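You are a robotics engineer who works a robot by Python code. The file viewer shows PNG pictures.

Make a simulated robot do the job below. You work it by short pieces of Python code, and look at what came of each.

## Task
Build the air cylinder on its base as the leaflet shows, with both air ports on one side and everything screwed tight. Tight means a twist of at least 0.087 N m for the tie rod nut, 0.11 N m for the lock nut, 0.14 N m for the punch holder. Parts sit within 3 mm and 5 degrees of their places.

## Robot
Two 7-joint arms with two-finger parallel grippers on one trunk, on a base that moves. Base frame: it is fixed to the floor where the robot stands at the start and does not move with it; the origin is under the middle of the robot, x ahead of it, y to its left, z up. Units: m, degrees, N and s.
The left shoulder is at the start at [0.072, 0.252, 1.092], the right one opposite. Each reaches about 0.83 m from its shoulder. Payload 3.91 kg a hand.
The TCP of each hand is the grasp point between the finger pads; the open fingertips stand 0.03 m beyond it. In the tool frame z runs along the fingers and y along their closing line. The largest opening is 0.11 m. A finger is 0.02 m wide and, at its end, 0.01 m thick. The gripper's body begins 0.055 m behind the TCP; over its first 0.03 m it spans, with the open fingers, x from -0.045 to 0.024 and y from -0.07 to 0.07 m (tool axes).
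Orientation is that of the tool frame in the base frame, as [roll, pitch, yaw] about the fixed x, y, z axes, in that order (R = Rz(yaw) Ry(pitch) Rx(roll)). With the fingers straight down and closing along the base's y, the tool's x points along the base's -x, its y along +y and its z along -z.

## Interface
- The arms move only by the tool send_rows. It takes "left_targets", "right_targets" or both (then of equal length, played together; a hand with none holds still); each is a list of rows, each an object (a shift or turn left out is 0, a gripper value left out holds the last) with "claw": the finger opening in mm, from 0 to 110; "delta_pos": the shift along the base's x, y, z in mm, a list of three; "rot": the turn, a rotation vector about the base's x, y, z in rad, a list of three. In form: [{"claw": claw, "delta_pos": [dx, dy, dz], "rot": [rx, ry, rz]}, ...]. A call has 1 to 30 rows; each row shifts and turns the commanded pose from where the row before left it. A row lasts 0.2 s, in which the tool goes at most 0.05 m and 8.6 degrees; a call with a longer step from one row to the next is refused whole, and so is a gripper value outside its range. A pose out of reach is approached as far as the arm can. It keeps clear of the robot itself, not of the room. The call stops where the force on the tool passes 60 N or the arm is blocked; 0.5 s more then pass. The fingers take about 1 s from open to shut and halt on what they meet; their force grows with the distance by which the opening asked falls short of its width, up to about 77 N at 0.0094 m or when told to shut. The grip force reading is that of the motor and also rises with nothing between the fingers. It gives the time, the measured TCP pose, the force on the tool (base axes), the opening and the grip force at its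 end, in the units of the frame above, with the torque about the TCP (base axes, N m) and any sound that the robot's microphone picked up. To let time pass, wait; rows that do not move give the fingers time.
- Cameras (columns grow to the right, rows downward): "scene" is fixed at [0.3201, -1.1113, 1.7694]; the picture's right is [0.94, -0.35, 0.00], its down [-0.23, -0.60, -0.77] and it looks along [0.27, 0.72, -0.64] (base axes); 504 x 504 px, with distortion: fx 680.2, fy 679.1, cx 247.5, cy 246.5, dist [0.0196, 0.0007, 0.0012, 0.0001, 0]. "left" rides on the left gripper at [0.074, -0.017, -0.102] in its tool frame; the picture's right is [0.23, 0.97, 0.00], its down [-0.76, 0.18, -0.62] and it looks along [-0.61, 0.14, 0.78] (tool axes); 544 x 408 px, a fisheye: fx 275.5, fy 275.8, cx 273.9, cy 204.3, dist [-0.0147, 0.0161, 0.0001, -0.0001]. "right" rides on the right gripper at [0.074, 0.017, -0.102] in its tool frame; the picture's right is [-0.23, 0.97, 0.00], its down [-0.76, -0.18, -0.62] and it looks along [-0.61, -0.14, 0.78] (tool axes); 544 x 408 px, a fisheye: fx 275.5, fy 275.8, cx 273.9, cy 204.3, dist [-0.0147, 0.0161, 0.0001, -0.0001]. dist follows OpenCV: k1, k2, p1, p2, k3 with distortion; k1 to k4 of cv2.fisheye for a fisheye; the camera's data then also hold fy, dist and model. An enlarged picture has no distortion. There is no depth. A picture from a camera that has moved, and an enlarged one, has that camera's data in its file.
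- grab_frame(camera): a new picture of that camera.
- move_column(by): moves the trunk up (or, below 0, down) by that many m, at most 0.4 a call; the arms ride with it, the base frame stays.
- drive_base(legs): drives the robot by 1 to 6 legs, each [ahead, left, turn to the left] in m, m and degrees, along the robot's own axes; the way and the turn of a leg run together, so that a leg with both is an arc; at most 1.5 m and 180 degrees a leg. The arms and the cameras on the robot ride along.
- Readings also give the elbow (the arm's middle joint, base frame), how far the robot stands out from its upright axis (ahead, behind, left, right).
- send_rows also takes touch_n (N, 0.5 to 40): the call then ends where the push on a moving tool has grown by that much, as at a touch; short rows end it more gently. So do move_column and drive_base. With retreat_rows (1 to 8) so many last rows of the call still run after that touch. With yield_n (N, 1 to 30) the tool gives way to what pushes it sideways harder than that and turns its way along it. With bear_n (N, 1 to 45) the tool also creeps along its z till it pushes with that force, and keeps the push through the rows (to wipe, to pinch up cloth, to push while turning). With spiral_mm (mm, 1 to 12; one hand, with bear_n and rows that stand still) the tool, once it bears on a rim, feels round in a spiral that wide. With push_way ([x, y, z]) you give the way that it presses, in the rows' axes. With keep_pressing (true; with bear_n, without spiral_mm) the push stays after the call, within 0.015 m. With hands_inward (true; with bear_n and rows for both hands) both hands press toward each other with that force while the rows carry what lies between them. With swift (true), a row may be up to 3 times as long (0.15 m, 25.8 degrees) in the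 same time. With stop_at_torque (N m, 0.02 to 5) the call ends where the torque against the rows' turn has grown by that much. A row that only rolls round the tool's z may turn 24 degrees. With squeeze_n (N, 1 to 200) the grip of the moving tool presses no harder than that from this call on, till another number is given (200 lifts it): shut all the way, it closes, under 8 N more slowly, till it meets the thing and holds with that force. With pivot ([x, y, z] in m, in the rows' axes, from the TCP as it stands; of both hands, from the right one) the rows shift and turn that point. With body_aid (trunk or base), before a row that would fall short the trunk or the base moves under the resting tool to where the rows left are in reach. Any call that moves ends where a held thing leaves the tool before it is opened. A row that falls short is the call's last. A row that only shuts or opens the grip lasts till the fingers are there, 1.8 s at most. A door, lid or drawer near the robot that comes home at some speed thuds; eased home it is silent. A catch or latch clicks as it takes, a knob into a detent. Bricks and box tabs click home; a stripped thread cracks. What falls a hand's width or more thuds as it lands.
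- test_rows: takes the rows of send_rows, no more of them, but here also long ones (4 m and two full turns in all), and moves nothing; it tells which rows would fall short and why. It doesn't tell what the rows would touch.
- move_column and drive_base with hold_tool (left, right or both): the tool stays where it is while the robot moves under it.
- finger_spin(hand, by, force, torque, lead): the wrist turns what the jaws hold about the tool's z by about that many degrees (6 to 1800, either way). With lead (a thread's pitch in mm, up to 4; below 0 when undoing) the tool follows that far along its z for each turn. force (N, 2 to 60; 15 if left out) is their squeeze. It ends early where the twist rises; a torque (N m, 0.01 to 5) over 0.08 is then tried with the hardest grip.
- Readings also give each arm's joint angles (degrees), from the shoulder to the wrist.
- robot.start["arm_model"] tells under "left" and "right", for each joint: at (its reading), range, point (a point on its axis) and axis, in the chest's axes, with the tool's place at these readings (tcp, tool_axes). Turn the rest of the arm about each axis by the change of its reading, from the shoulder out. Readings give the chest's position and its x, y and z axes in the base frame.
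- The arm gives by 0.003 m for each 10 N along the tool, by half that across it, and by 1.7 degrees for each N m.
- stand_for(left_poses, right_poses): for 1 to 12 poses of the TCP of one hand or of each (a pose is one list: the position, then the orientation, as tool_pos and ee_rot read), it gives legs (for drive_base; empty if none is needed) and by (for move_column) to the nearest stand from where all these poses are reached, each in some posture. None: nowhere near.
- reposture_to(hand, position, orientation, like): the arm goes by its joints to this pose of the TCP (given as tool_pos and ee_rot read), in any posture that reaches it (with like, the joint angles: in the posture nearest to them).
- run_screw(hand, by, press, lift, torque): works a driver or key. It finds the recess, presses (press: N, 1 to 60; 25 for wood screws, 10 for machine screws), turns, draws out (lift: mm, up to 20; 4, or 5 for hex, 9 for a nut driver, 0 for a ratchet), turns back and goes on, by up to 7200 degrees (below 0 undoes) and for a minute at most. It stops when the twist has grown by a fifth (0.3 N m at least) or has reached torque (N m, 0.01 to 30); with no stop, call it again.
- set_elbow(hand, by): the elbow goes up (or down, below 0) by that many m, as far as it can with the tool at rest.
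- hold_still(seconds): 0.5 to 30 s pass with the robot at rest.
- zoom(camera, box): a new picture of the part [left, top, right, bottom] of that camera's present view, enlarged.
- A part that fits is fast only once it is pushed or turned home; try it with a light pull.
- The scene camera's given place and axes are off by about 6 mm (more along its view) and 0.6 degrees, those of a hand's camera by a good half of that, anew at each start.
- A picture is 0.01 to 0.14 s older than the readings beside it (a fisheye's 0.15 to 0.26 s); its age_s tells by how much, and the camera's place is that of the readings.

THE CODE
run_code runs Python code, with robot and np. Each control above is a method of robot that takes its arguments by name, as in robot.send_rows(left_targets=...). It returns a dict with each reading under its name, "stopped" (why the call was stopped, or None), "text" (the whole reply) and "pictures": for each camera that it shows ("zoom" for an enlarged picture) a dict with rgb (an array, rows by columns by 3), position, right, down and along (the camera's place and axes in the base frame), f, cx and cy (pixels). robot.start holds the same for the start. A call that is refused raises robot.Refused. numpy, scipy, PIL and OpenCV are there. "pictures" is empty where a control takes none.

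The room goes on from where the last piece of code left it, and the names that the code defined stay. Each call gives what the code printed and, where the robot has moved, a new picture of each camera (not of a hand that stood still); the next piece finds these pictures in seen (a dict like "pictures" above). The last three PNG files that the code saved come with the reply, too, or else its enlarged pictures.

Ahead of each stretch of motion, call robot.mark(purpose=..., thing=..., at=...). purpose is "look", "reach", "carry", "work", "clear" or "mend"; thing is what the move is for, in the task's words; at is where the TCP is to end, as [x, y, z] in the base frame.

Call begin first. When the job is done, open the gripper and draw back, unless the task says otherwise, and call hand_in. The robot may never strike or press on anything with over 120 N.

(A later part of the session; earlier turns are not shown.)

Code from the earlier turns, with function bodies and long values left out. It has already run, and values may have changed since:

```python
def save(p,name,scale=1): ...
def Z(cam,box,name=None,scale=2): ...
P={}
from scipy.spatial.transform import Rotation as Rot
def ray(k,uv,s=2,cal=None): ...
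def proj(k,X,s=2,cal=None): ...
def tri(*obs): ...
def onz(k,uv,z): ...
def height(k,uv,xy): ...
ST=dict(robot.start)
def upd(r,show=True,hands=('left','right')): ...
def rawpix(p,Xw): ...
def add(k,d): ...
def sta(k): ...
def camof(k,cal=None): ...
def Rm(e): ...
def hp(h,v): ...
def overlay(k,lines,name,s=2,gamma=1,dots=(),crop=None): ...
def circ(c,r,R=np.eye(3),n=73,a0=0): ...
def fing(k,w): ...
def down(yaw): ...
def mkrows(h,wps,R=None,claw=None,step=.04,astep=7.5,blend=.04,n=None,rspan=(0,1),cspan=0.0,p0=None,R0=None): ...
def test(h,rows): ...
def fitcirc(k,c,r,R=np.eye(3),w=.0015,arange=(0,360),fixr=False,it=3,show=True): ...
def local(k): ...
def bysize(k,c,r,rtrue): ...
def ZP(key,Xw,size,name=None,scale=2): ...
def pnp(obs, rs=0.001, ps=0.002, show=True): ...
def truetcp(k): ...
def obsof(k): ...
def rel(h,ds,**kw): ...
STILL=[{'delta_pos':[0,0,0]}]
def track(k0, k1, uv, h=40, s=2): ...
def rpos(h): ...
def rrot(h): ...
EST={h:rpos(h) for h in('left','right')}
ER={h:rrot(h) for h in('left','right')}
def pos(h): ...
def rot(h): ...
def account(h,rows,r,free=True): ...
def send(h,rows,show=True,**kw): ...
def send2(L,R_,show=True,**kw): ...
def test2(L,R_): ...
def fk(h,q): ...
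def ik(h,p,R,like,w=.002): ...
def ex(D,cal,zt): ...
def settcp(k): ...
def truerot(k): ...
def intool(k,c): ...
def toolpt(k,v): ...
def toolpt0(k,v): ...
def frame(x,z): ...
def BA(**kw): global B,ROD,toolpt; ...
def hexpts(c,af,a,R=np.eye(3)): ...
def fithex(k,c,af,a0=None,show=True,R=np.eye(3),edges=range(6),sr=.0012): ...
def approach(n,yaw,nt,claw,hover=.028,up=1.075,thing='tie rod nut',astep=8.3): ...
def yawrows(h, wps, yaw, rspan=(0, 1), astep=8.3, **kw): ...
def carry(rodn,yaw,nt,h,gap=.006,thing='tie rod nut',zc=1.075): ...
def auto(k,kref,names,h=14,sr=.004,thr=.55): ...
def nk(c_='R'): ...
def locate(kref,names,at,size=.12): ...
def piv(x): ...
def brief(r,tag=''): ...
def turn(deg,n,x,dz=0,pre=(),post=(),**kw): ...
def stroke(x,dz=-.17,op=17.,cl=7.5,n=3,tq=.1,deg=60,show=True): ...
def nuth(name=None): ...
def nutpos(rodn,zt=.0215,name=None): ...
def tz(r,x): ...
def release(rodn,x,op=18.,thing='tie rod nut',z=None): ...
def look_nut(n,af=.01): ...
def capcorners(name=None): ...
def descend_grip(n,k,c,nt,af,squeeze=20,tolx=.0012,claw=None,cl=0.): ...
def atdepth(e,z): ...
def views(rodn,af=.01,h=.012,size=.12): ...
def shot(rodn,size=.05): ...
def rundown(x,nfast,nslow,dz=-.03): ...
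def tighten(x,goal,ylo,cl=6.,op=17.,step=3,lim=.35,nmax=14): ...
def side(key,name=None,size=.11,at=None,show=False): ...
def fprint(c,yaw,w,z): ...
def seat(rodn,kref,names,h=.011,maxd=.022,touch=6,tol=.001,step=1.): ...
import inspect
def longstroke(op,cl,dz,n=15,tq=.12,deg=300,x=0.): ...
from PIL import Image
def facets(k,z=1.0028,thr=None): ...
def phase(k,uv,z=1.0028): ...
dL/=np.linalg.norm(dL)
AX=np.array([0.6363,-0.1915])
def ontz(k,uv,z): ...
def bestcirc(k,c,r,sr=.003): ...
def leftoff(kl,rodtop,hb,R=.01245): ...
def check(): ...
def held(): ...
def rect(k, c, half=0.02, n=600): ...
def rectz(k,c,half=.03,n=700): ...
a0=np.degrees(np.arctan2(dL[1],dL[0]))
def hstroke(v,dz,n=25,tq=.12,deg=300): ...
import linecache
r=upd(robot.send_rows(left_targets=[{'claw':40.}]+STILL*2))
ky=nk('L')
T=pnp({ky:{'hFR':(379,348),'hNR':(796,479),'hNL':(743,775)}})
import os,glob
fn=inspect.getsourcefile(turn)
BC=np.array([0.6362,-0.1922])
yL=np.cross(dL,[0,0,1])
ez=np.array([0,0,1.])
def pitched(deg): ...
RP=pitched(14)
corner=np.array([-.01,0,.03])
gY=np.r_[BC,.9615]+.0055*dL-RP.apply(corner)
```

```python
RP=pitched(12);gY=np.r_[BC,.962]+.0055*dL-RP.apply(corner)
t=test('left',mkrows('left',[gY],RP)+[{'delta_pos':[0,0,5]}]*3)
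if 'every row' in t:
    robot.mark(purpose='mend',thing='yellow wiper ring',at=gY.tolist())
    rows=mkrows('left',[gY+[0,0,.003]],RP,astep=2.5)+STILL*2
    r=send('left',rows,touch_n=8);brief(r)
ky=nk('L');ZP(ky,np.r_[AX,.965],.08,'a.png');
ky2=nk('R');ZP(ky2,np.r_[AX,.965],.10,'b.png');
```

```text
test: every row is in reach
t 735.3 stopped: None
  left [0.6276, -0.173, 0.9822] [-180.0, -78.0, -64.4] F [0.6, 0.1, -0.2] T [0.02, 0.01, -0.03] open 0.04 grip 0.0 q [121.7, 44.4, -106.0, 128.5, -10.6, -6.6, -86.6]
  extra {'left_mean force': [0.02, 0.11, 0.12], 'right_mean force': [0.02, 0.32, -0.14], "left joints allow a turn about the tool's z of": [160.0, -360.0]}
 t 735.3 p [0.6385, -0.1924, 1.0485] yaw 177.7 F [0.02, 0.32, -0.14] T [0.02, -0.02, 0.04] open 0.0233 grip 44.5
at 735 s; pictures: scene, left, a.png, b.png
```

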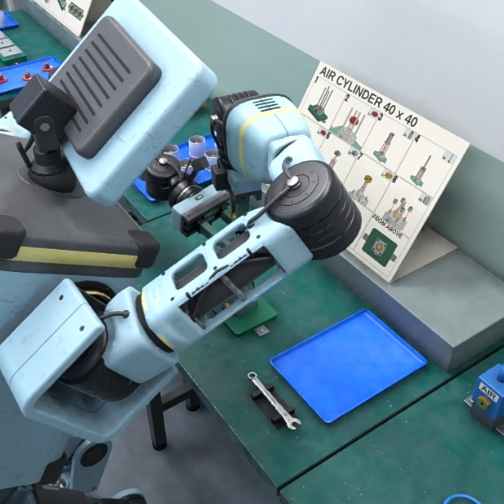

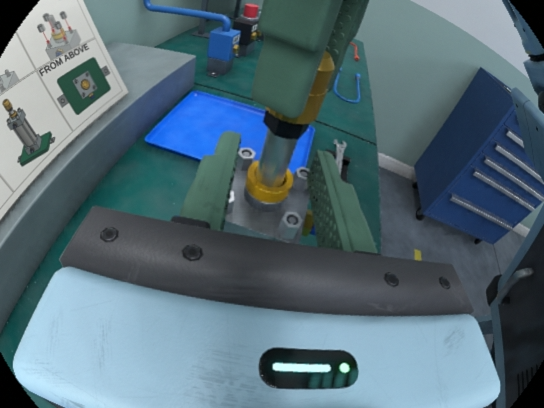

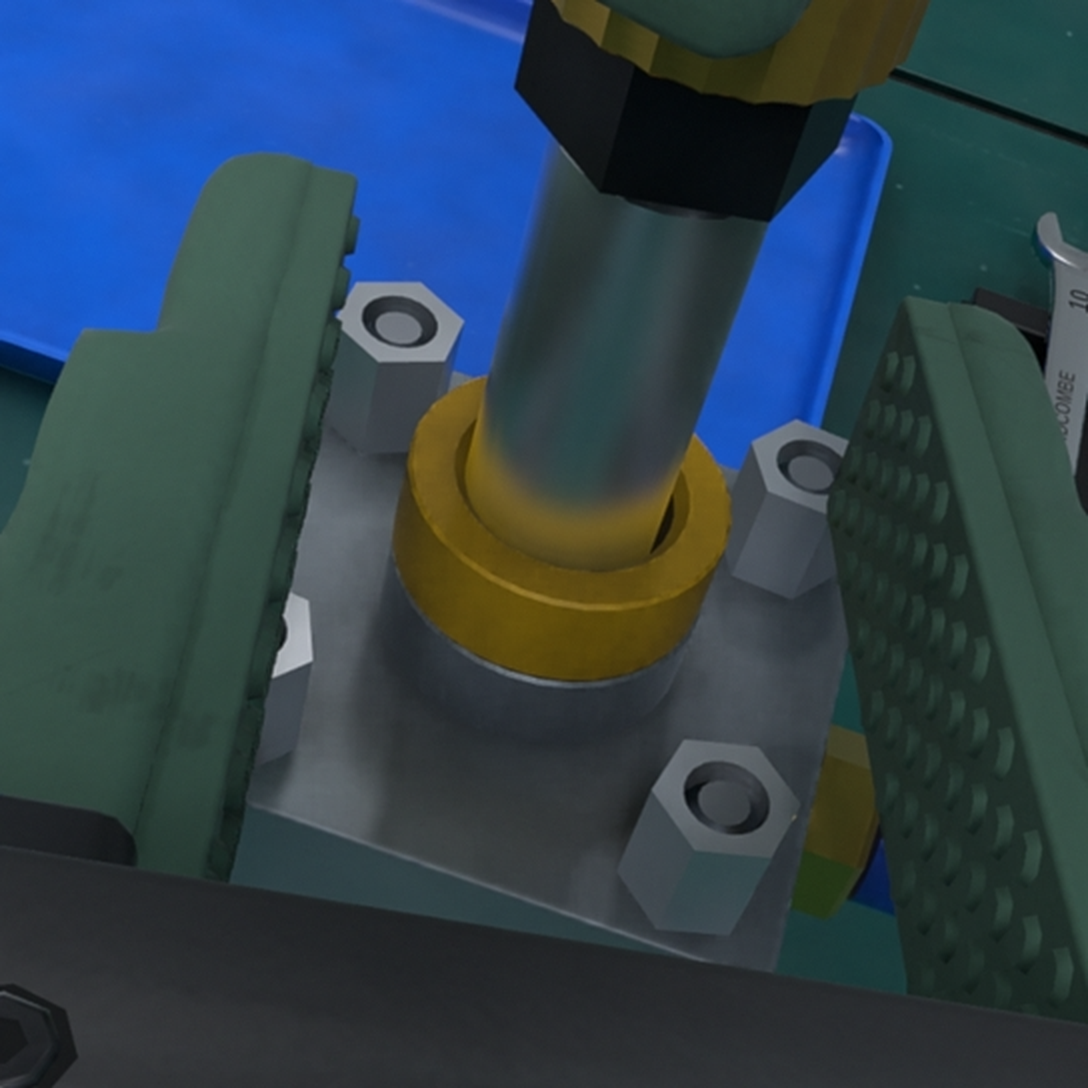

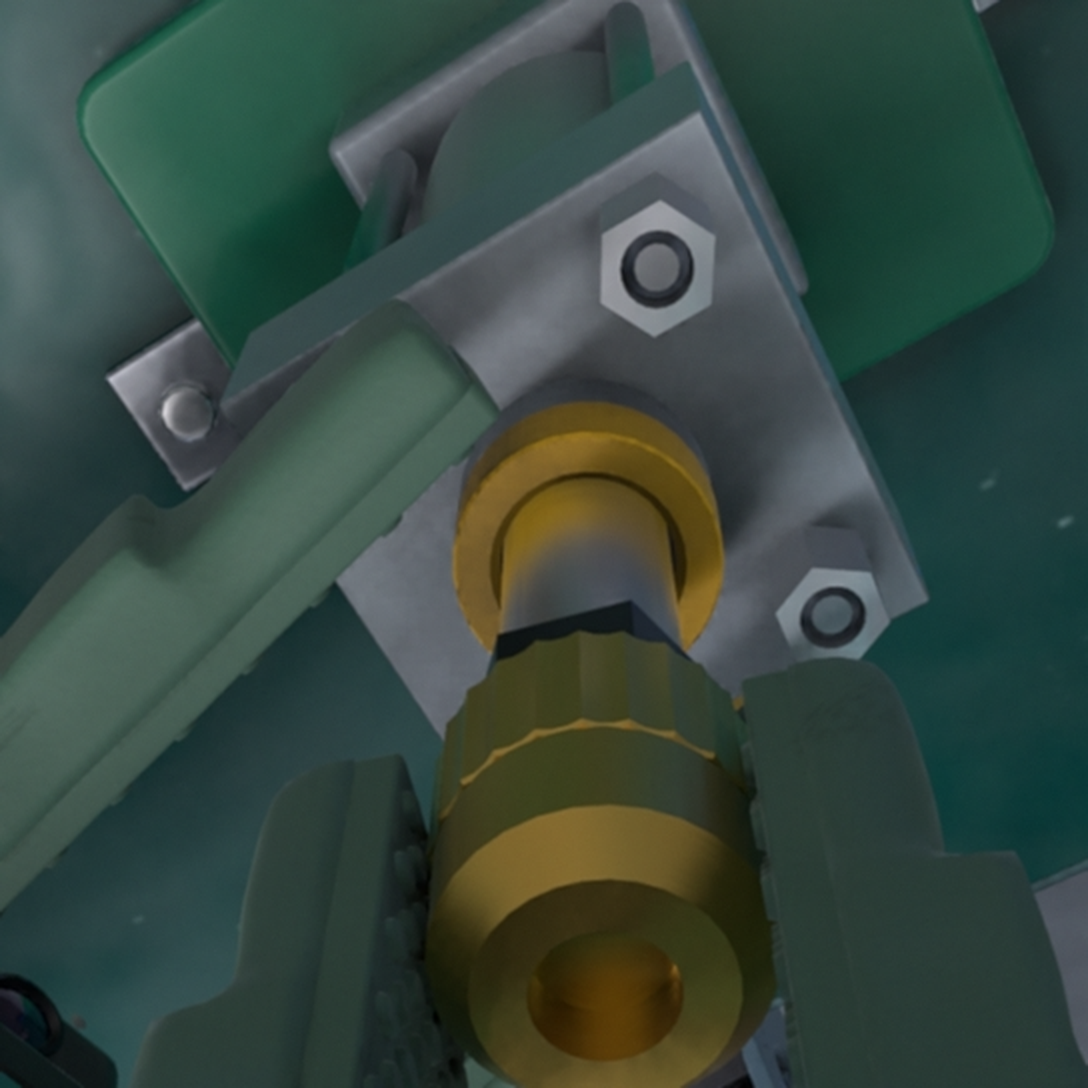

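```python
T=pnp({ky:{'hFR':(399,321),'hNR':(811,466),'hNL':(727,797),'kFL':(248,803)}});print(T,rpos('left'),gY)
cy,ry=fitcirc(ky,np.r_[BC,.9675],.0128,w=.0008,arange=(a0+60,a0+300));print(intool(ky,cy))
cn_=toolpt(ky,corner);print('corner along',(cn_-cy)@dL,'lat',(cn_-cy)@yL,'z',cn_[2]);kyref=ky
d=-( (cn_-cy)@yL)*yL*.6+(.0055-(cn_-cy)@dL)*dL*.6+ez*(.9622-cn_[2]);print(d)
r=send('left',[{'delta_pos':(d*500).tolist(),'claw':34.}]*2+STILL*2,touch_n=5)
def locL(name=None):
    k=nk('L');ZP(k,np.r_[AX,.965],.08,name);P[k]['sig']=1.2
    T=pnp({k:auto(k,kyref,['hFR','hNR','hNL'])});cn_=toolpt(k,corner);print('corner along',(cn_-cy)@dL,'lat',(cn_-cy)@yL,'z',cn_[2]);return k,cn_
k,cn_=locL('a.png')
```

```text
pnp [-0.6071  0.3606  3.0005 -1.2804 -1.0477 -1.4783] res [   1.5    1.9    1.1    0.8   -0.2   -0.2 -139.6  -48. ]
[ 0.6263 -0.1726  0.9821] [ 0.6276 -0.173   0.9822] [ 0.6267 -0.1726  0.978 ]
L161a c [ 0.6365 -0.1926  0.9675] dia mm 26.07 res 0.033 uv [571.8858 483.2516]
[-0.0095 -0.0005  0.025 ]
corner along 0.00477320731288057 lat 0.0005649146544510736 z 0.9660153399468716
[ 0.0005 -0.0002 -0.0038]
t 736.3 stopped: None
  left [0.628, -0.1711, 0.9786] [-180.0, -78.0, -64.4] F [-0.1, -0.3, -0.5] T [-0.03, 0.01, 0.0] open 0.034 grip 0.1 q [121.1, 44.5, -105.9, 128.5, -11.0, -6.6, -86.8]
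  extra {'left_mean force': [-0.12, -0.15, 0.07], 'right_mean force': [-0.44, 0.12, 0.01], "left joints allow a turn about the tool's z of": [160.0, -360.0]}
miss hNR 0.52
pnp [ 0.022  -0.0518 -0.0824 -0.2074 -0.7717 -0.9319] res [-0.2  0.   0.2 -0. ]
corner along 0.004692066621458111 lat -5.040418454197302e-05 z 0.963051211117996
at 736 s; pictures: scene, left, a.png
```

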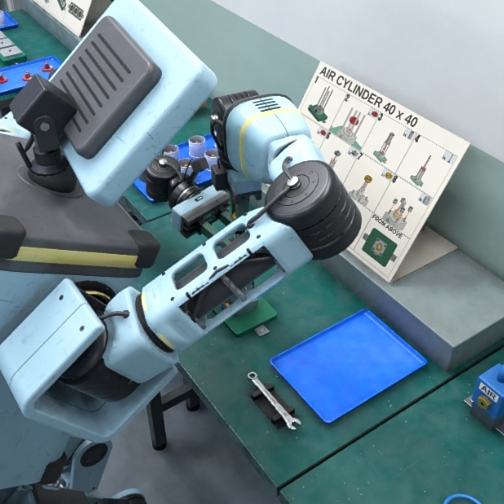

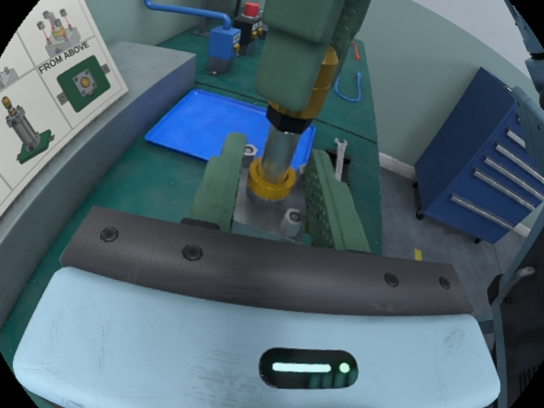

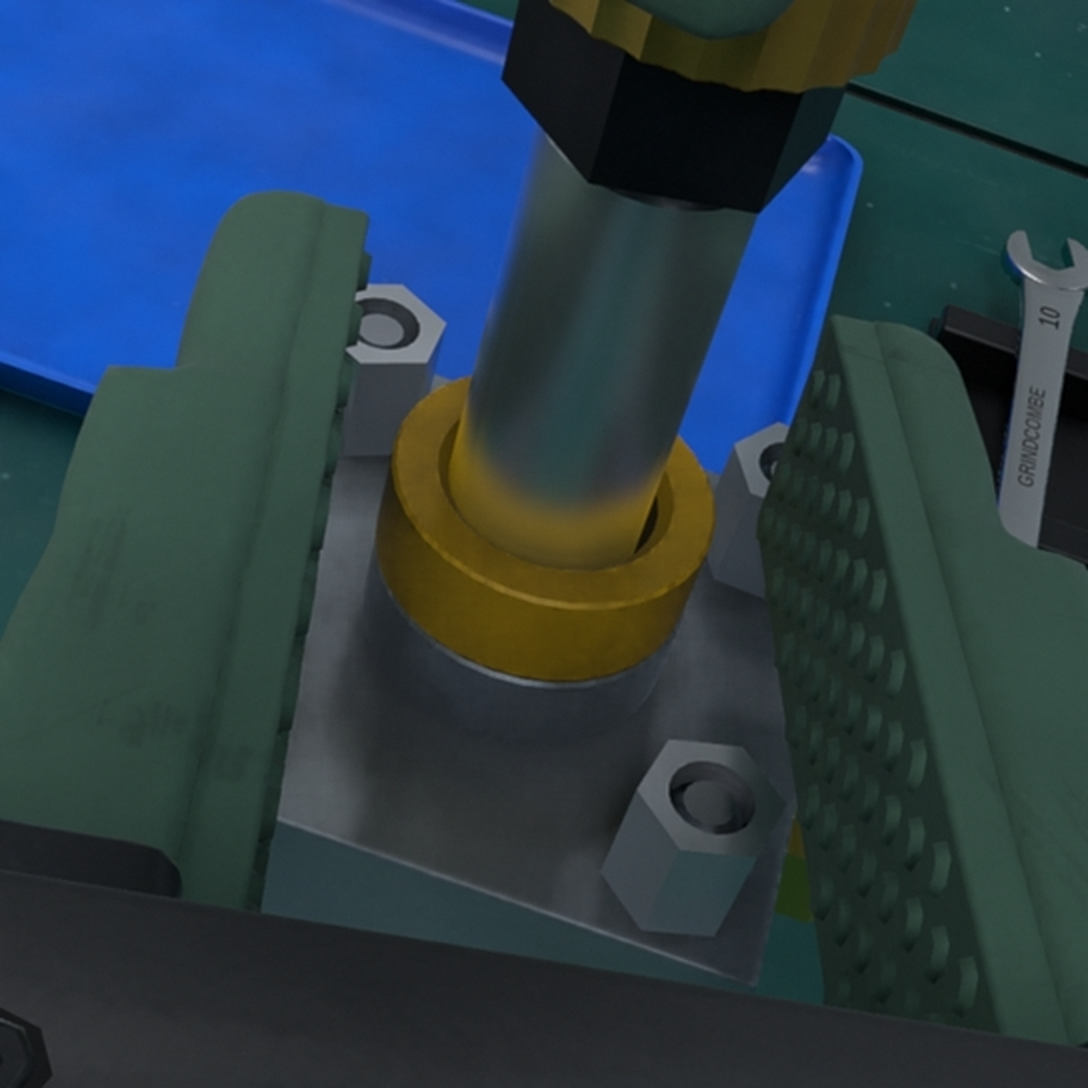

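```python
r=send('left',[{'delta_pos':(dL*.8-ez*.7).tolist()},{'claw':18.}]+STILL*2,squeeze_n=35)
k1,cn1=locL('b.png')
r=send('left',[{'delta_pos':[0,0,.8]}]*3+STILL*3,touch_n=4);print(r.get('heard'))
k2,cn2=locL('a.png')
```

```text
t 737.6 stopped: None
  left [0.6288, -0.1715, 0.9775] [179.8, -77.9, -64.2] F [0.2, 0.0, 0.2] T [-0.04, -0.02, 0.0] open 0.0247 grip 29.2 q [120.6, 44.3, -105.8, 128.1, -11.2, -6.4, -86.9]
  extra {'left_mean force': [-0.1, 0.27, 0.3], 'right_mean force': [-0.25, 0.14, 0.24], "left joints allow a turn about the tool's z of": [160.0, -360.0]}
miss hFR 0.21
miss hNR 0.25
pnp [ 0.049  -0.0163 -0.0036 -0.4626 -1.5729  0.0974] res [-0. -0.]
corner along 0.005462985760226235 lat -0.0002711873358779192 z 0.960166489462596
t 739.0 stopped: None
  left [0.628, -0.171, 0.9792] [179.8, -77.9, -64.2] F [-0.1, 0.7, 0.6] T [0.0, 0.04, 0.0] open 0.0247 grip 29.2 q [121.1, 44.4, -105.9, 128.2, -11.0, -6.4, -86.7]
  extra {'left_mean force': [-0.74, -0.23, -0.05], 'right_mean force': [-0.22, 0.12, -0.23], "left joints allow a turn about the tool's z of": [160.0, -360.0]}
None
miss hFR 0.19
miss hNR 0.23
pnp [-0.0095 -0.0353  0.0024 -1.0506  0.272   0.0687] res [-0.  0.]
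corner along 0.005409684098610583 lat 6.01610595656317e-05 z 0.962083694239923
at 739 s; pictures: scene, left, b.png, a.png
```

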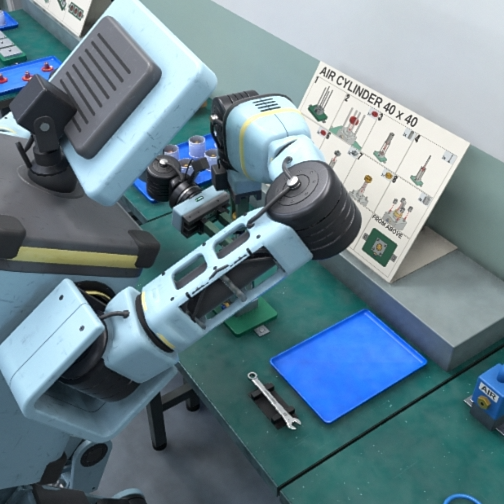

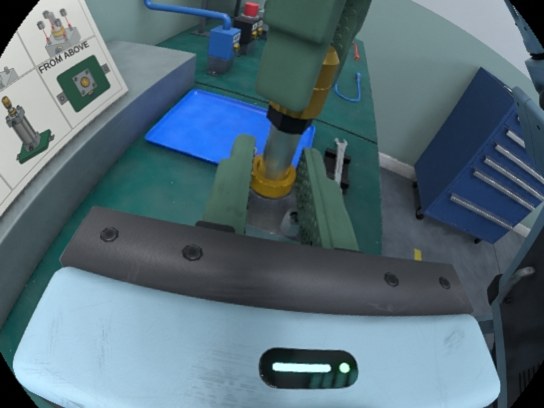

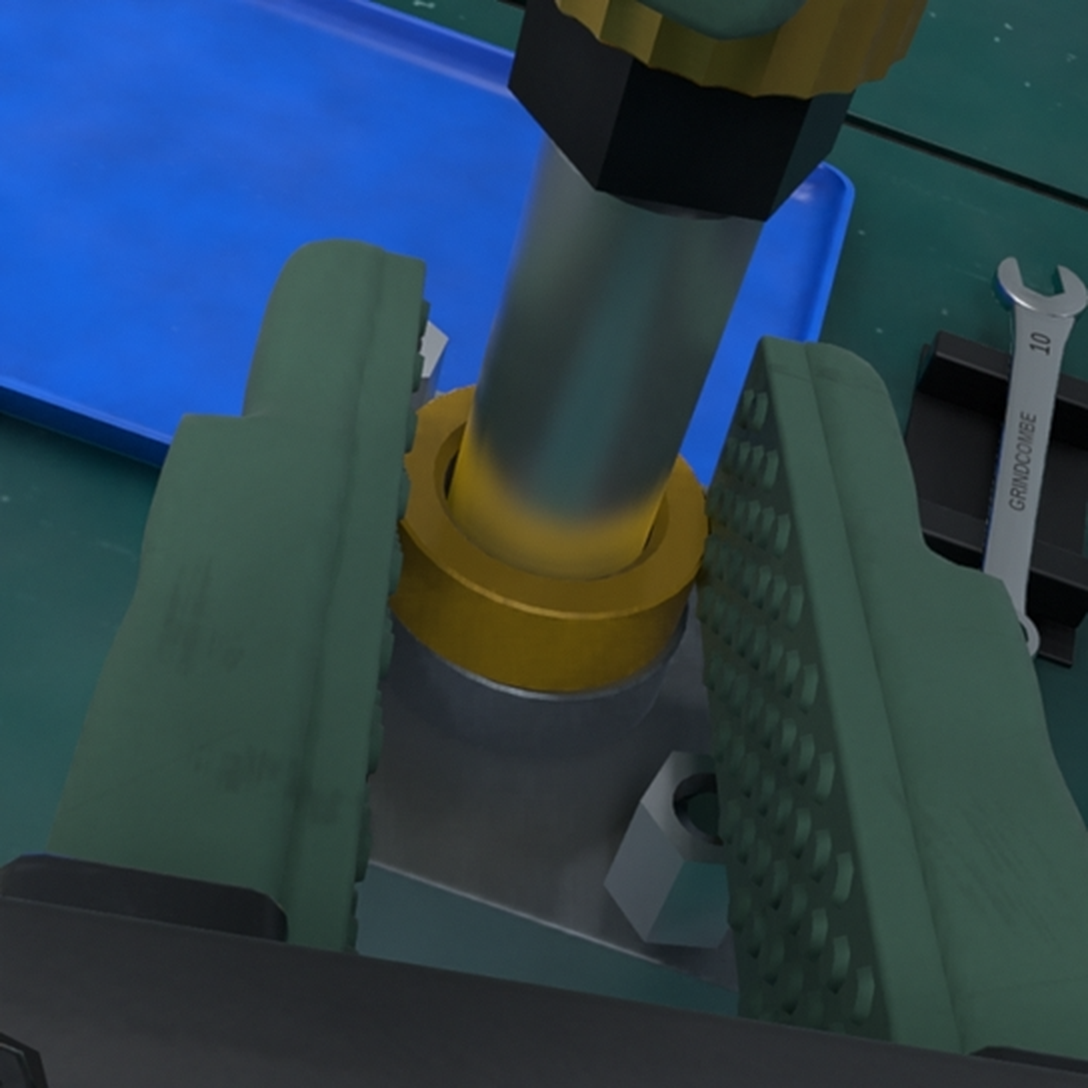

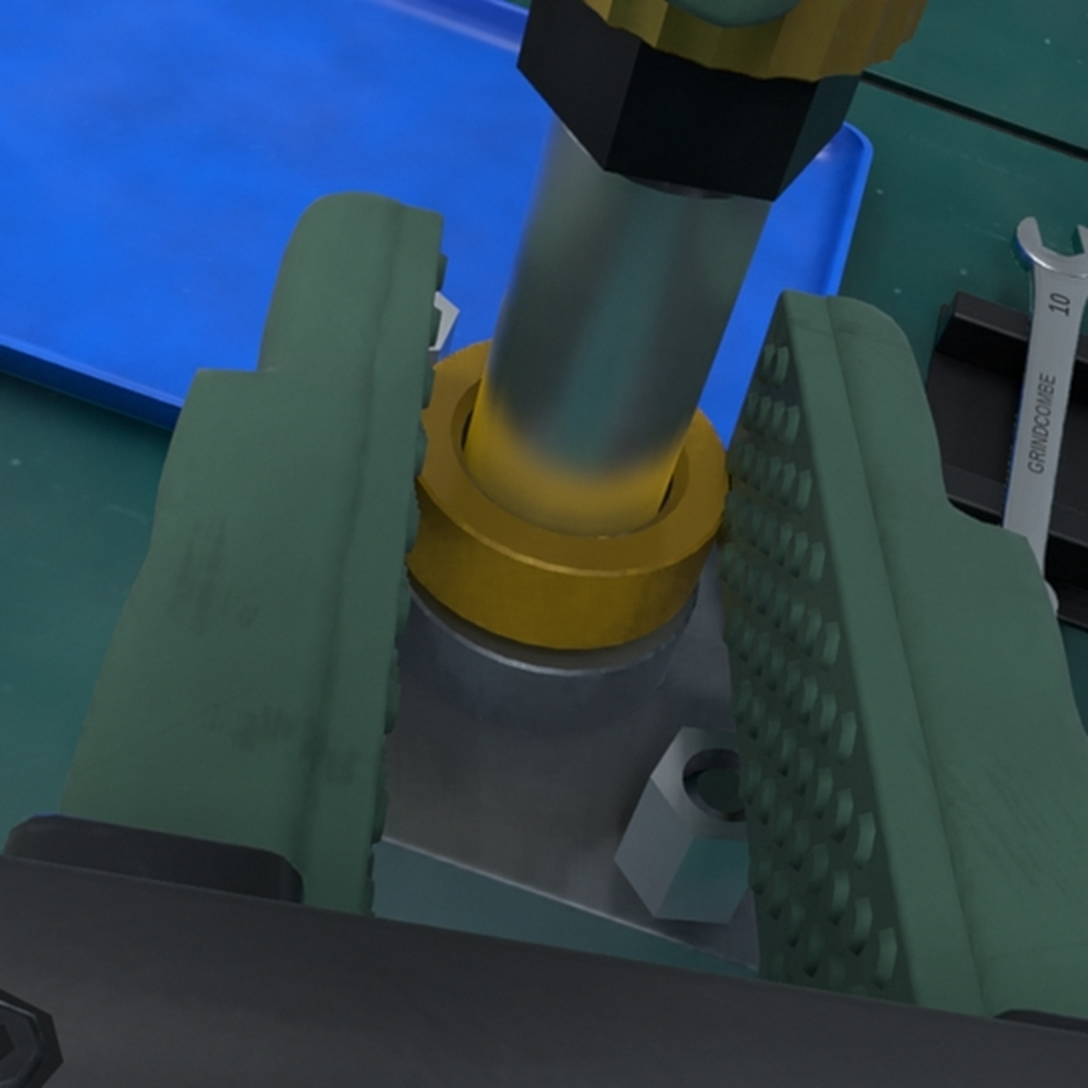

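```python
r=send('left',[{'delta_pos':[0,0,3.]}]*4,touch_n=8);print(r.get('heard'))
if not r['stopped']:
    r=send('left',[{'delta_pos':[0,0,-3.]}]*3+[{'delta_pos':[0,0,-1.2]}]*9,touch_n=10);print(r.get('heard'));brief(r)
k3,cn3=locL('a.png')
```

```text
t 740.3 stopped: None
  left [0.6275, -0.1715, 0.9909] [179.6, -77.9, -64.0] F [0.7, -0.3, -0.2] T [-0.01, -0.02, -0.01] open 0.0247 grip 30.2 q [123.7, 44.3, -106.4, 128.8, -9.7, -6.6, -85.8]
  extra {"left joints allow a turn about the tool's z of": [160.0, -360.0]}
None
t 743.3 stopped: stopped in row 12 (left hand): the force on the tool changed by as much as was asked; the commanded pose now lies on the row's line, as far along as the tool got
  left [0.6266, -0.1724, 0.9763] [-179.7, -78.4, -64.6] F [0.0, -0.1, 1.3] T [0.01, 0.03, 0.01] open 0.0247 grip 29.4 q [119.8, 44.6, -105.2, 128.2, -11.9, -6.4, -86.8]
  extra {"left joints allow a turn about the tool's z of": [160.0, -360.0], 'heard': 'snap', 'stopped in row 12 (left hand)': "the force on the tool changed by as much as was asked; the commanded pose now lies on the row's line, as far along as the tool got"}
snap
 t 743.3 p [0.6378, -0.193, 1.0474] yaw 177.6 F [0.5, -0.9, -0.1] T [0.01, 0.03, 0.0] open 0.0233 grip 44.4 snap stopped in row 12 (left hand): the force on the tool changed by as much as was asked; the commanded pose now l
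miss hFR 0.16
miss hNR 0.27
pnp [ 0.0043 -0.0075 -0.0001 -0.2145 -0.122   0.0225] res [-0. -0.]
corner along 0.005472261472769093 lat 0.0006321659175408655 z 0.959929382149735
at 743 s; pictures: scene, a.png
```

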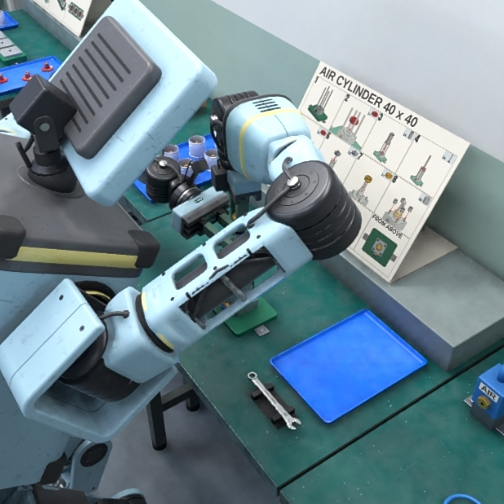

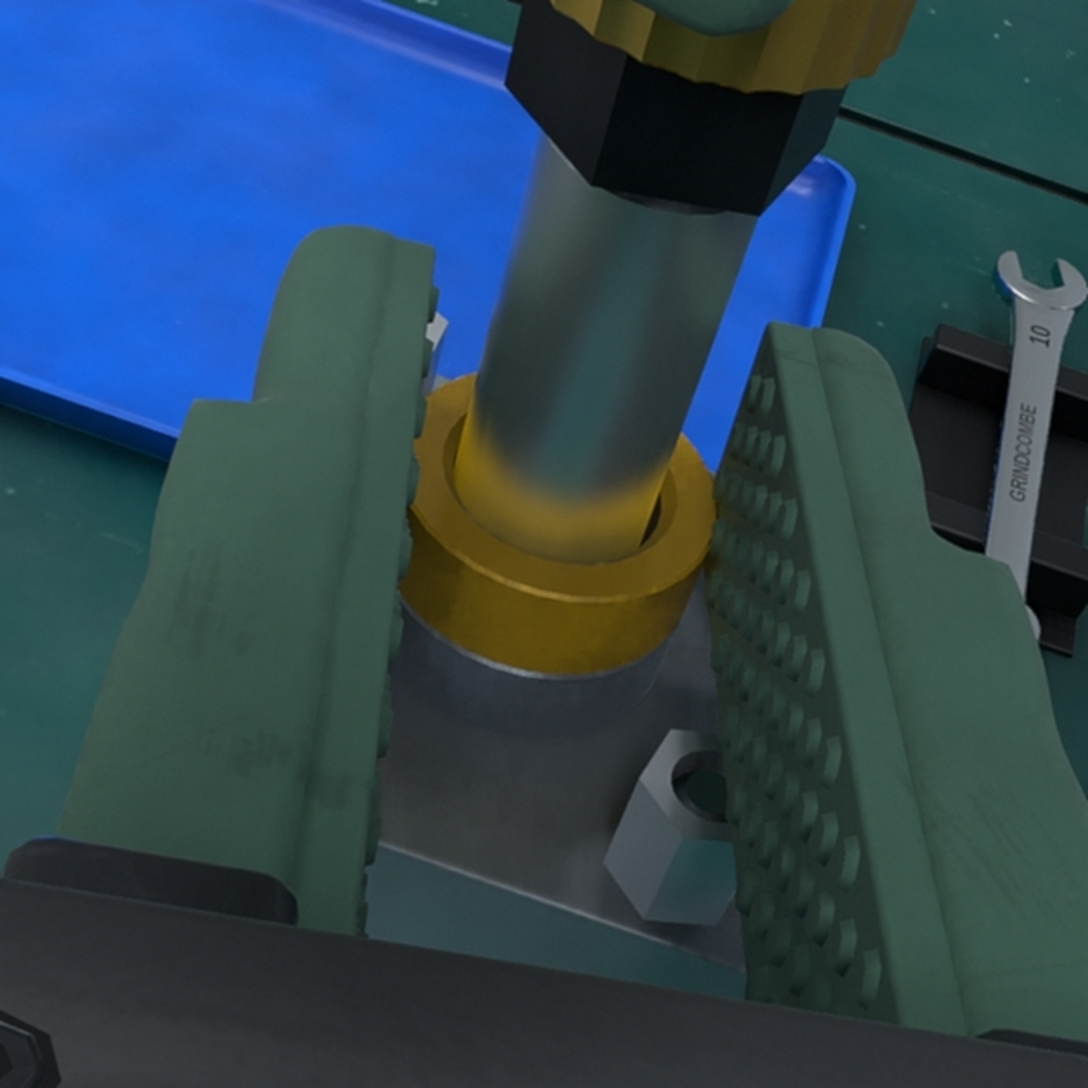

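```python
r=send('left',[{'delta_pos':[0,0,.6]}]*3+STILL*3,touch_n=4);print(r.get('heard'))
k4,cn4=locL('a.png')
```

```text
t 744.7 stopped: stopped in row 5 (left hand): the force on the tool changed by as much as was asked; the commanded pose now lies on the row's line, as far along as the tool got
  left [0.6267, -0.1725, 0.9766] [-179.8, -77.6, -64.6] F [-0.6, 0.1, -1.2] T [0.0, 0.01, -0.03] open 0.0247 grip 30.1 q [121.4, 44.3, -106.4, 128.3, -11.3, -6.5, -86.5]
  extra {'left_mean force': [-1.63, 0.71, -4.49], 'right_mean force': [-0.34, -0.07, -0.41], "left joints allow a turn about the tool's z of": [160.0, -360.0], 'stopped in row 5 (left hand)': "the force on the tool changed by as much as was asked; the commanded pose now lies on the row's line, as far along as the tool got"}
None
miss hFR 0.14
miss hNR 0.26
pnp [ 0.0236 -0.0154 -0.0014 -0.4384 -0.6886  0.0616] res [-0. -0.]
corner along 0.0052257014645193 lat 0.0005858961504524245 z 0.9599528891685916
at 745 s; pictures: scene, a.png
```

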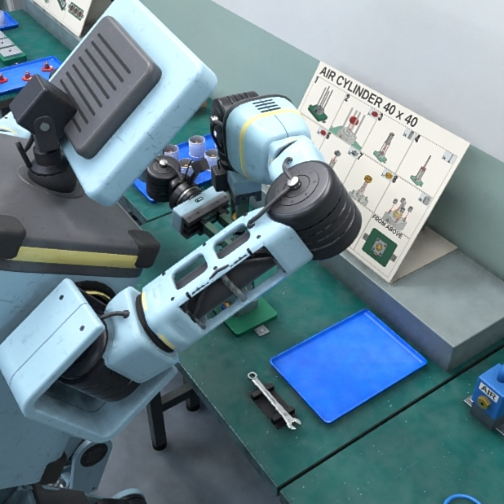

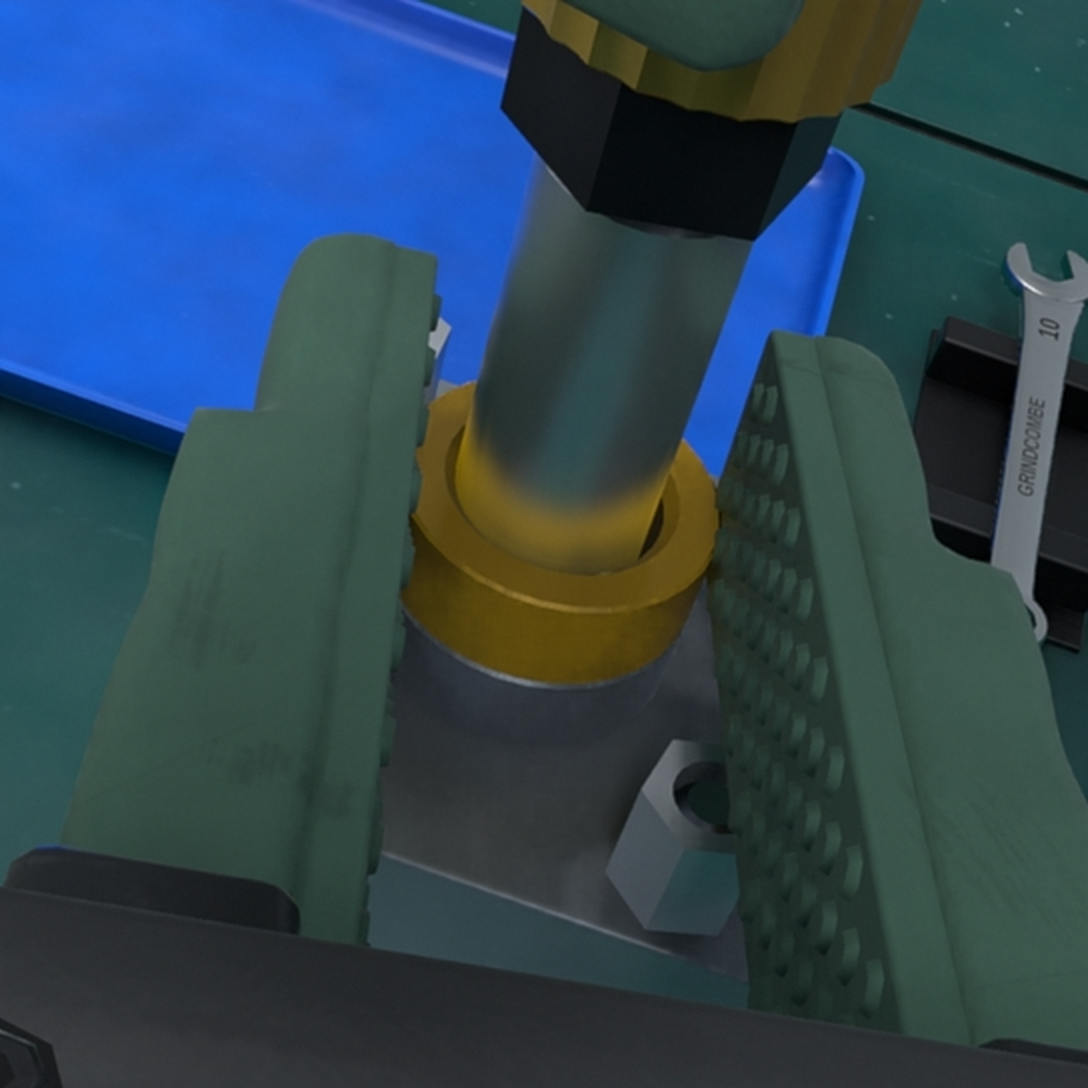

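```python
pL=rpos('left');endL=pL-.16*dL+.025*ez
robot.mark(purpose='clear',thing='yellow wiper ring',at=endL.tolist())
r=send('left',[{'claw':44.}],show=False);print(r.get('heard'),r['left_opening'],r['left_contact_force'])
rows=[{'delta_pos':[0,0,5.]},{'delta_pos':(5*ez-3*dL).tolist()}]+mkrows('left',[endL],step=.025,p0=pL+.01*ez-.003*dL)
r=send('left',rows);brief(r)
robot.mark(purpose='work',thing='piston',at=[0.637,-0.193,1.026])
r=send('right',[{'delta_pos':[0,0,-3.]}]*5+[{'delta_pos':[0,0,-1.5]}]*8,touch_n=9,show=False);brief(r,'down')
kl=nk('L');ZP(kl,np.r_[AX,.985],.11,'a.png')
kr=nk('R');ZP(kr,np.r_[AX,.97],.10,'b.png');
```

```text
None 0.0437 [0.2, 0.2, 0.4]
t 747.7 stopped: None
  left [0.5586, -0.0268, 1.0012] [-179.6, -77.6, -64.8] F [0.1, -0.1, -0.2] T [-0.02, 0.0, 0.0] open 0.0437 grip 0.0 q [130.5, 77.0, -112.1, 136.1, -16.1, 18.7, -85.0]
  extra {"left joints allow a turn about the tool's z of": [140.0, -290.0]}
 t 747.7 p [0.6384, -0.1917, 1.0465] yaw 177.6 F [-0.2, -0.3, 0.3] T [0.0, 0.0, 0.0] open 0.0233 grip 44.6  
STOP stopped in row 13 (right hand): the force on the tool changed by as much as was asked; the commanded pose now lies on the row's line, as far along as the tool got
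down t 750.7 p [0.6376, -0.1929, 1.0291] yaw 177.7 F [0.6, -0.5, 0.7] T [-0.02, -0.06, 0.01] open 0.0233 grip 44.8  stopped in row 13 (right hand): the force on the tool changed by as much as was asked; the commanded pose now
at 751 s; pictures: scene, right, left, a.png, b.png
```

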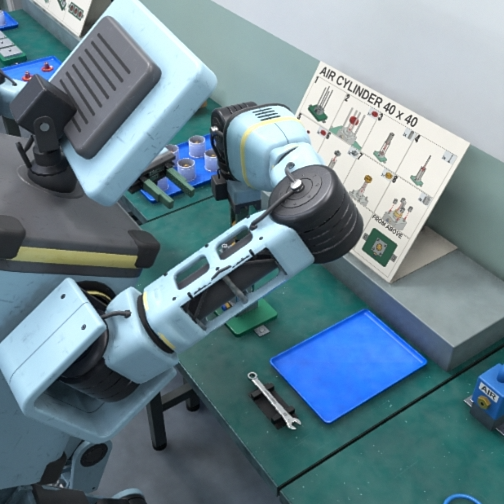

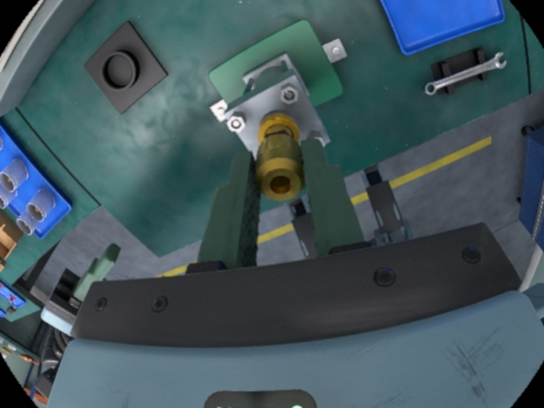

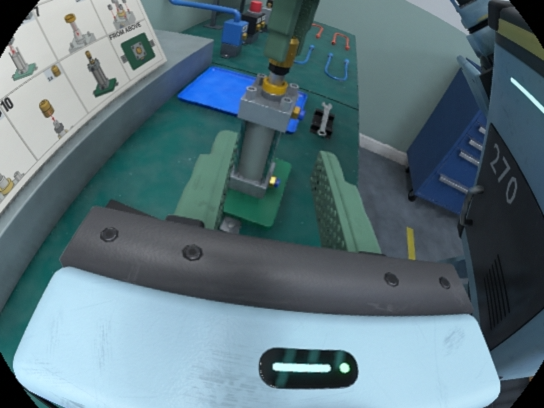

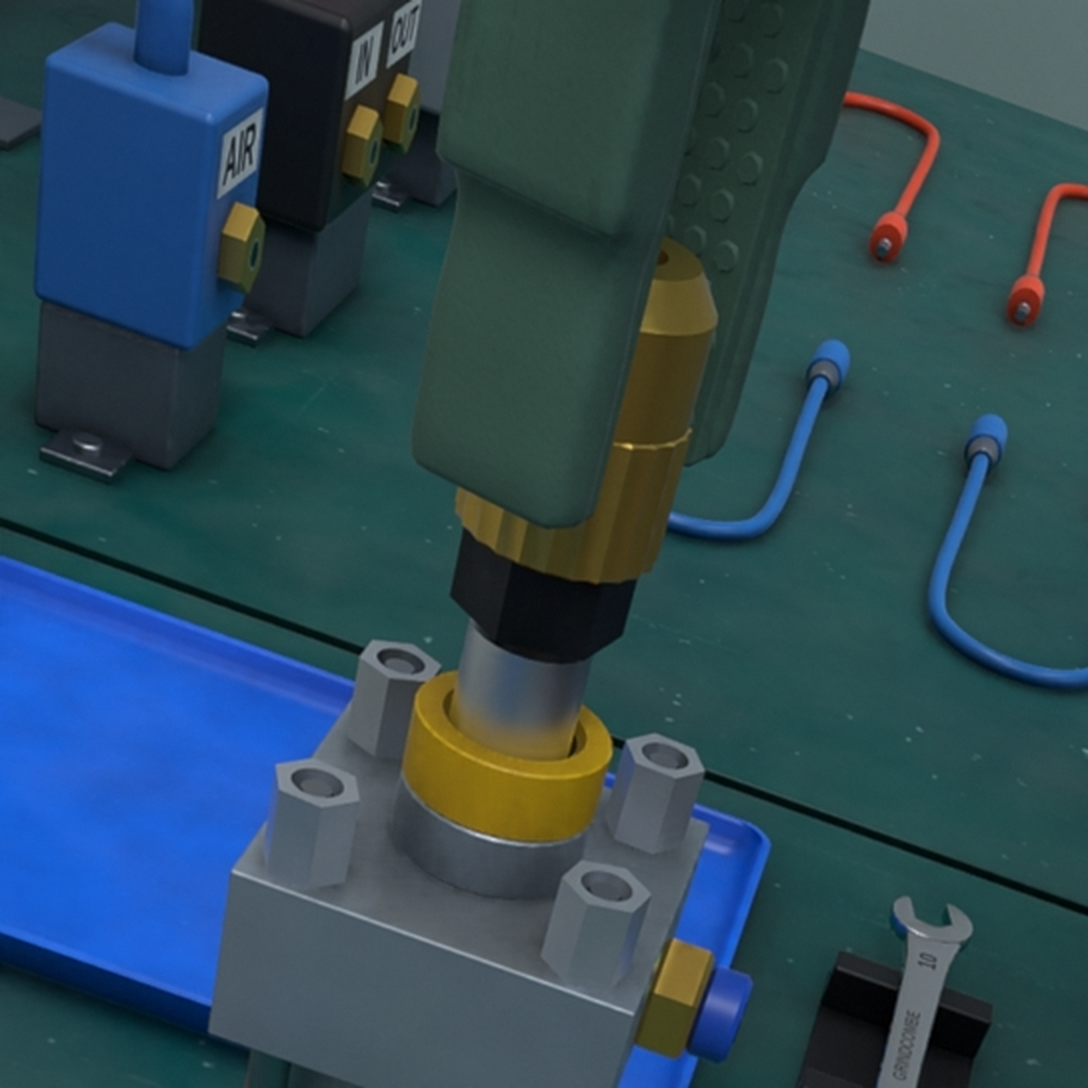

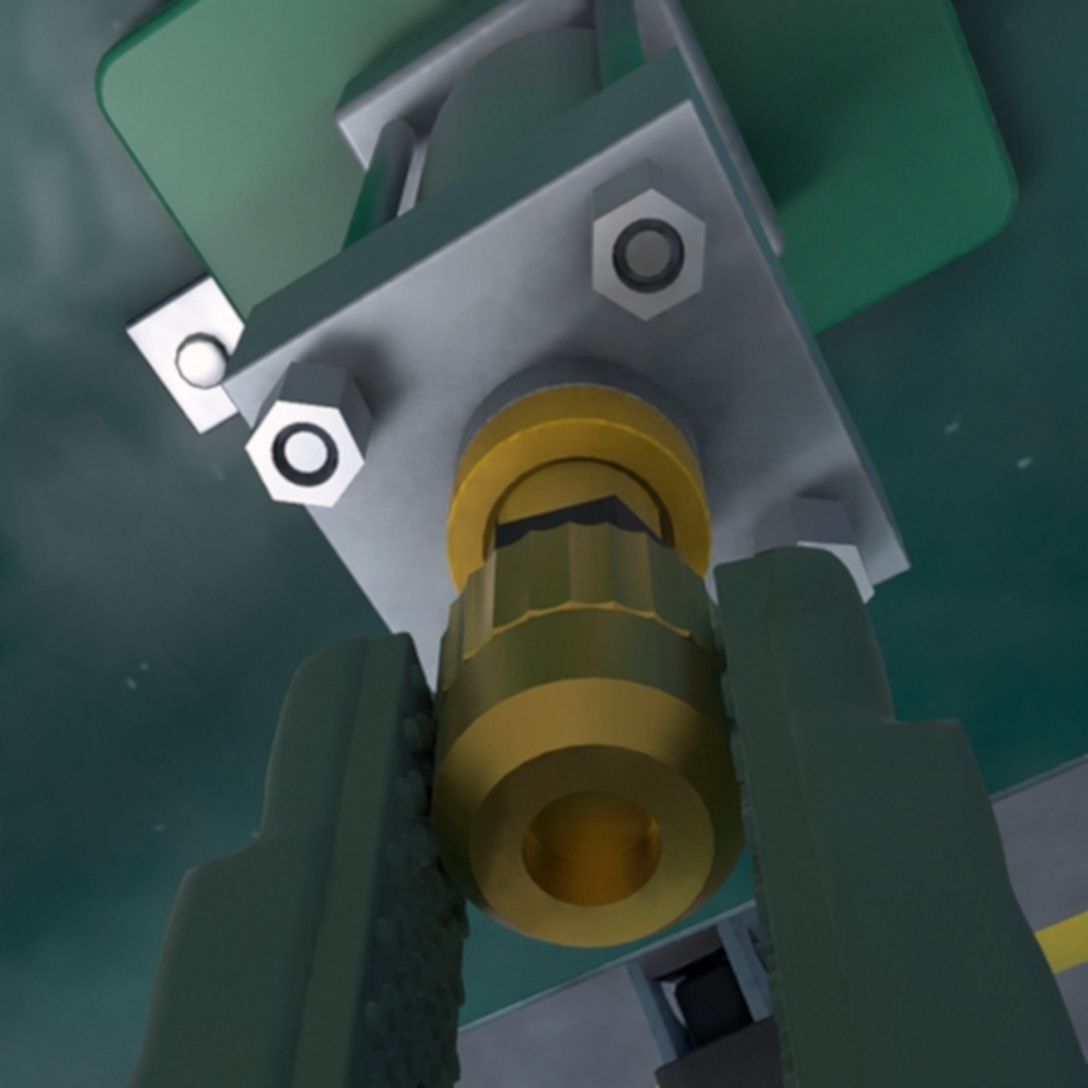

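```python
pnp({kl:{'hFL':(316,782),'hFR':(400,660),'hNR':(663,756),'hNL':(605,886),'kFL':(231,871),'kNL':(631,1014),'kNR':(708,823)}})
pnp({'L128a':{'hFL':(215,898),'hFR':(324,764),'hNR':(679,888),'hNL':(600,1026),'kFL':(100,1019),'kNR':(739,992)}})
def oncyl(k,uv,R,c=BC):
    o,d=ray(k,uv);a=d[:2]@d[:2];b=(o[:2]-c)@d[:2];cc_=(o[:2]-c)@(o[:2]-c)-R*R;t=(-b-np.sqrt(max(b*b-a*cc_,0)))/a;return o+d*t
print('nut bottom corner now',oncyl(kl,(499,649),.01097),oncyl(kl,(585,659),.01097),'before',oncyl('L128a',(566,735),.01097),'top before',oncyl('L128a',(589,619),.01097))
print('holder bottom',oncyl(kl,(548,575),.01245))
print('ring top edge now',oncyl(kl,(505,781),.013),'before',oncyl('L128a',(470,899),.013))
Image.fromarray(np.hstack([rect(k,np.r_[BC,.972],.032,800) for k in ['L128a',kl]])).save('a.png')
```

```text
pnp [-0.0139  0.1479 -0.7481 -0.858  -1.0744 -0.7004] res [-0.3  0.9 -0.4  1.   0.1 -0.4 -0.4  0.  -0.3 -0.1  1.6 -1.1  0.2 -0.3]
pnp [ 0.9726  0.2409  0.1346 -0.7554 -0.5946 -1.5855] res [-0.4 -0.1  0.2 -0.6 -0.6 -0.2 -0.8  6.6  0.6 -0.1  1.3 -0.9]
nut bottom corner now [ 0.6356 -0.1812  0.9807] [ 0.6267 -0.1867  0.9817] before [ 0.627  -0.1863  0.9809] top before [ 0.6272 -0.1859  0.9906]
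holder bottom [ 0.6315 -0.1807  0.9913]
ring top edge now [ 0.6306 -0.1805  0.9666] before [ 0.6303 -0.1806  0.9664]
at 751 s; pictures: a.png
```

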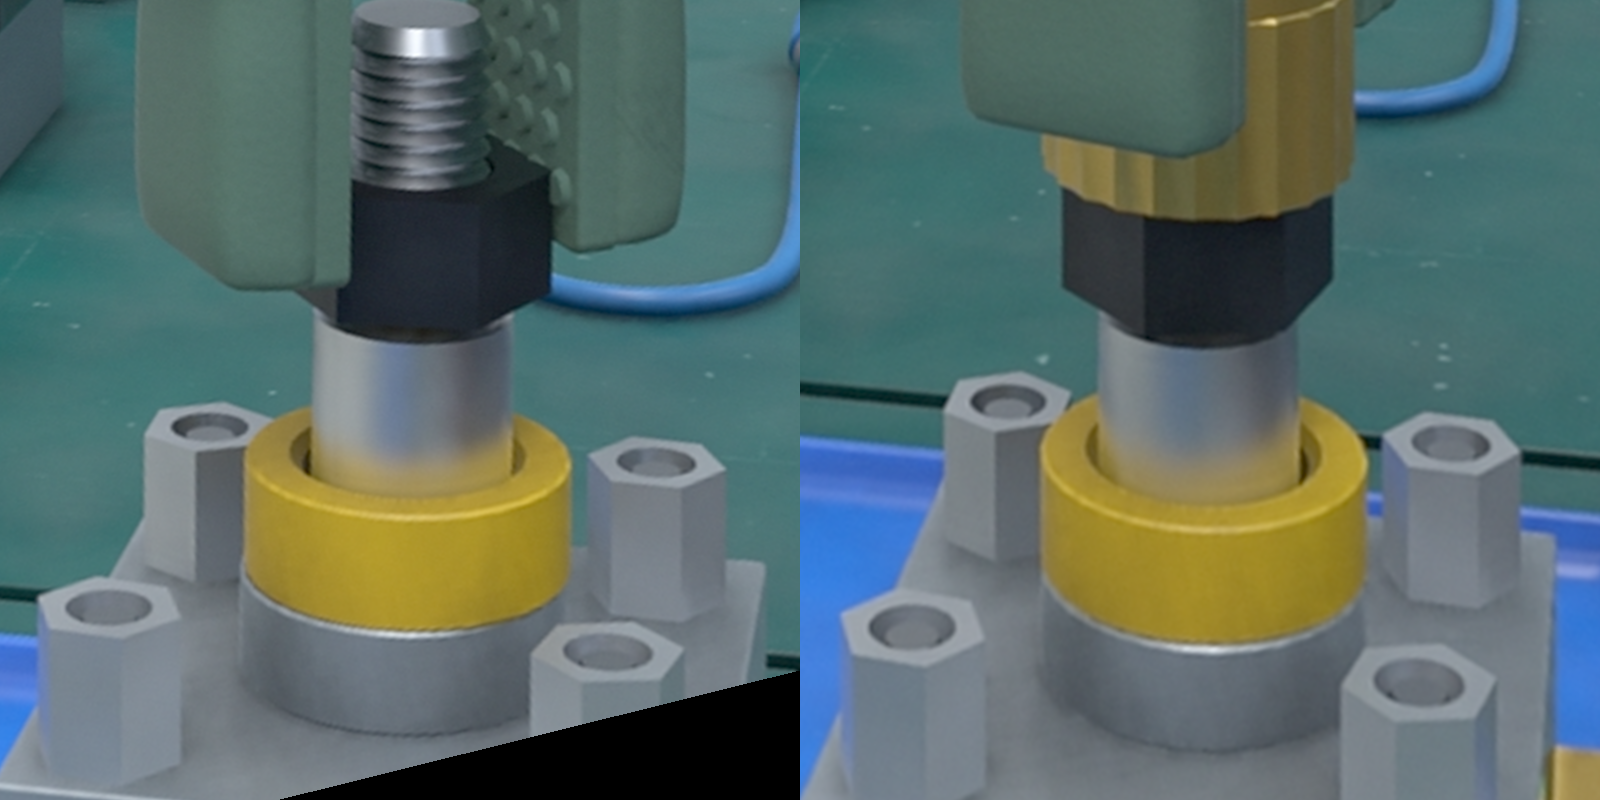

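```python
p=rpos('right');EST['right']=p.copy();ER['right']=rrot('right');endR=np.array([.64,-.37,1.12])
rows=mkrows('right',[np.r_[p[:2],1.11],endR],step=.03,blend=.03)+STILL*2
if 'every row' in test('right',rows):
    robot.mark(purpose='clear',thing='punch holder',at=endR.tolist())
    r=send('right',[{'claw':50.}],show=False);brief(r,'open')
    r=send('right',rows);brief(r)
kl=nk('L');ZP(kl,np.r_[AX,.985],.11,'a.png')
kl2=nk('L');ZP(kl2,np.r_[AX,.93],.28,'b.png')
ZP('Sfin',np.r_[AX,.92],.3,'c.png');
```

```text
test: every row is in reach
open t 751.9 p [0.6377, -0.1917, 1.0264] yaw 177.7 F [-0.05, -0.15, 0.16] T [0.0, 0.01, 0.0] open 0.0503 grip 0.1  
t 754.4 stopped: None
  right [0.6404, -0.369, 1.1183] [-179.8, -0.1, -2.3] F [0.5, -0.2, -0.8] T [-0.03, 0.03, -0.02] open 0.0503 grip 0.0 q [157.9, 48.7, -94.7, 116.9, -56.9, 99.5, 86.2]
  extra {'left_mean force': [0.23, -0.51, 0.2], 'right_mean force': [-0.39, -0.07, 0.28], "right joints allow a turn about the tool's z of": [90.0, -260.0]}
 t 754.4 p [0.6404, -0.369, 1.1183] yaw 177.7 F [-0.39, -0.07, 0.28] T [-0.03, 0.03, -0.02] open 0.0503 grip 0.0
at 754 s; pictures: scene, right, a.png, b.png, c.png
```

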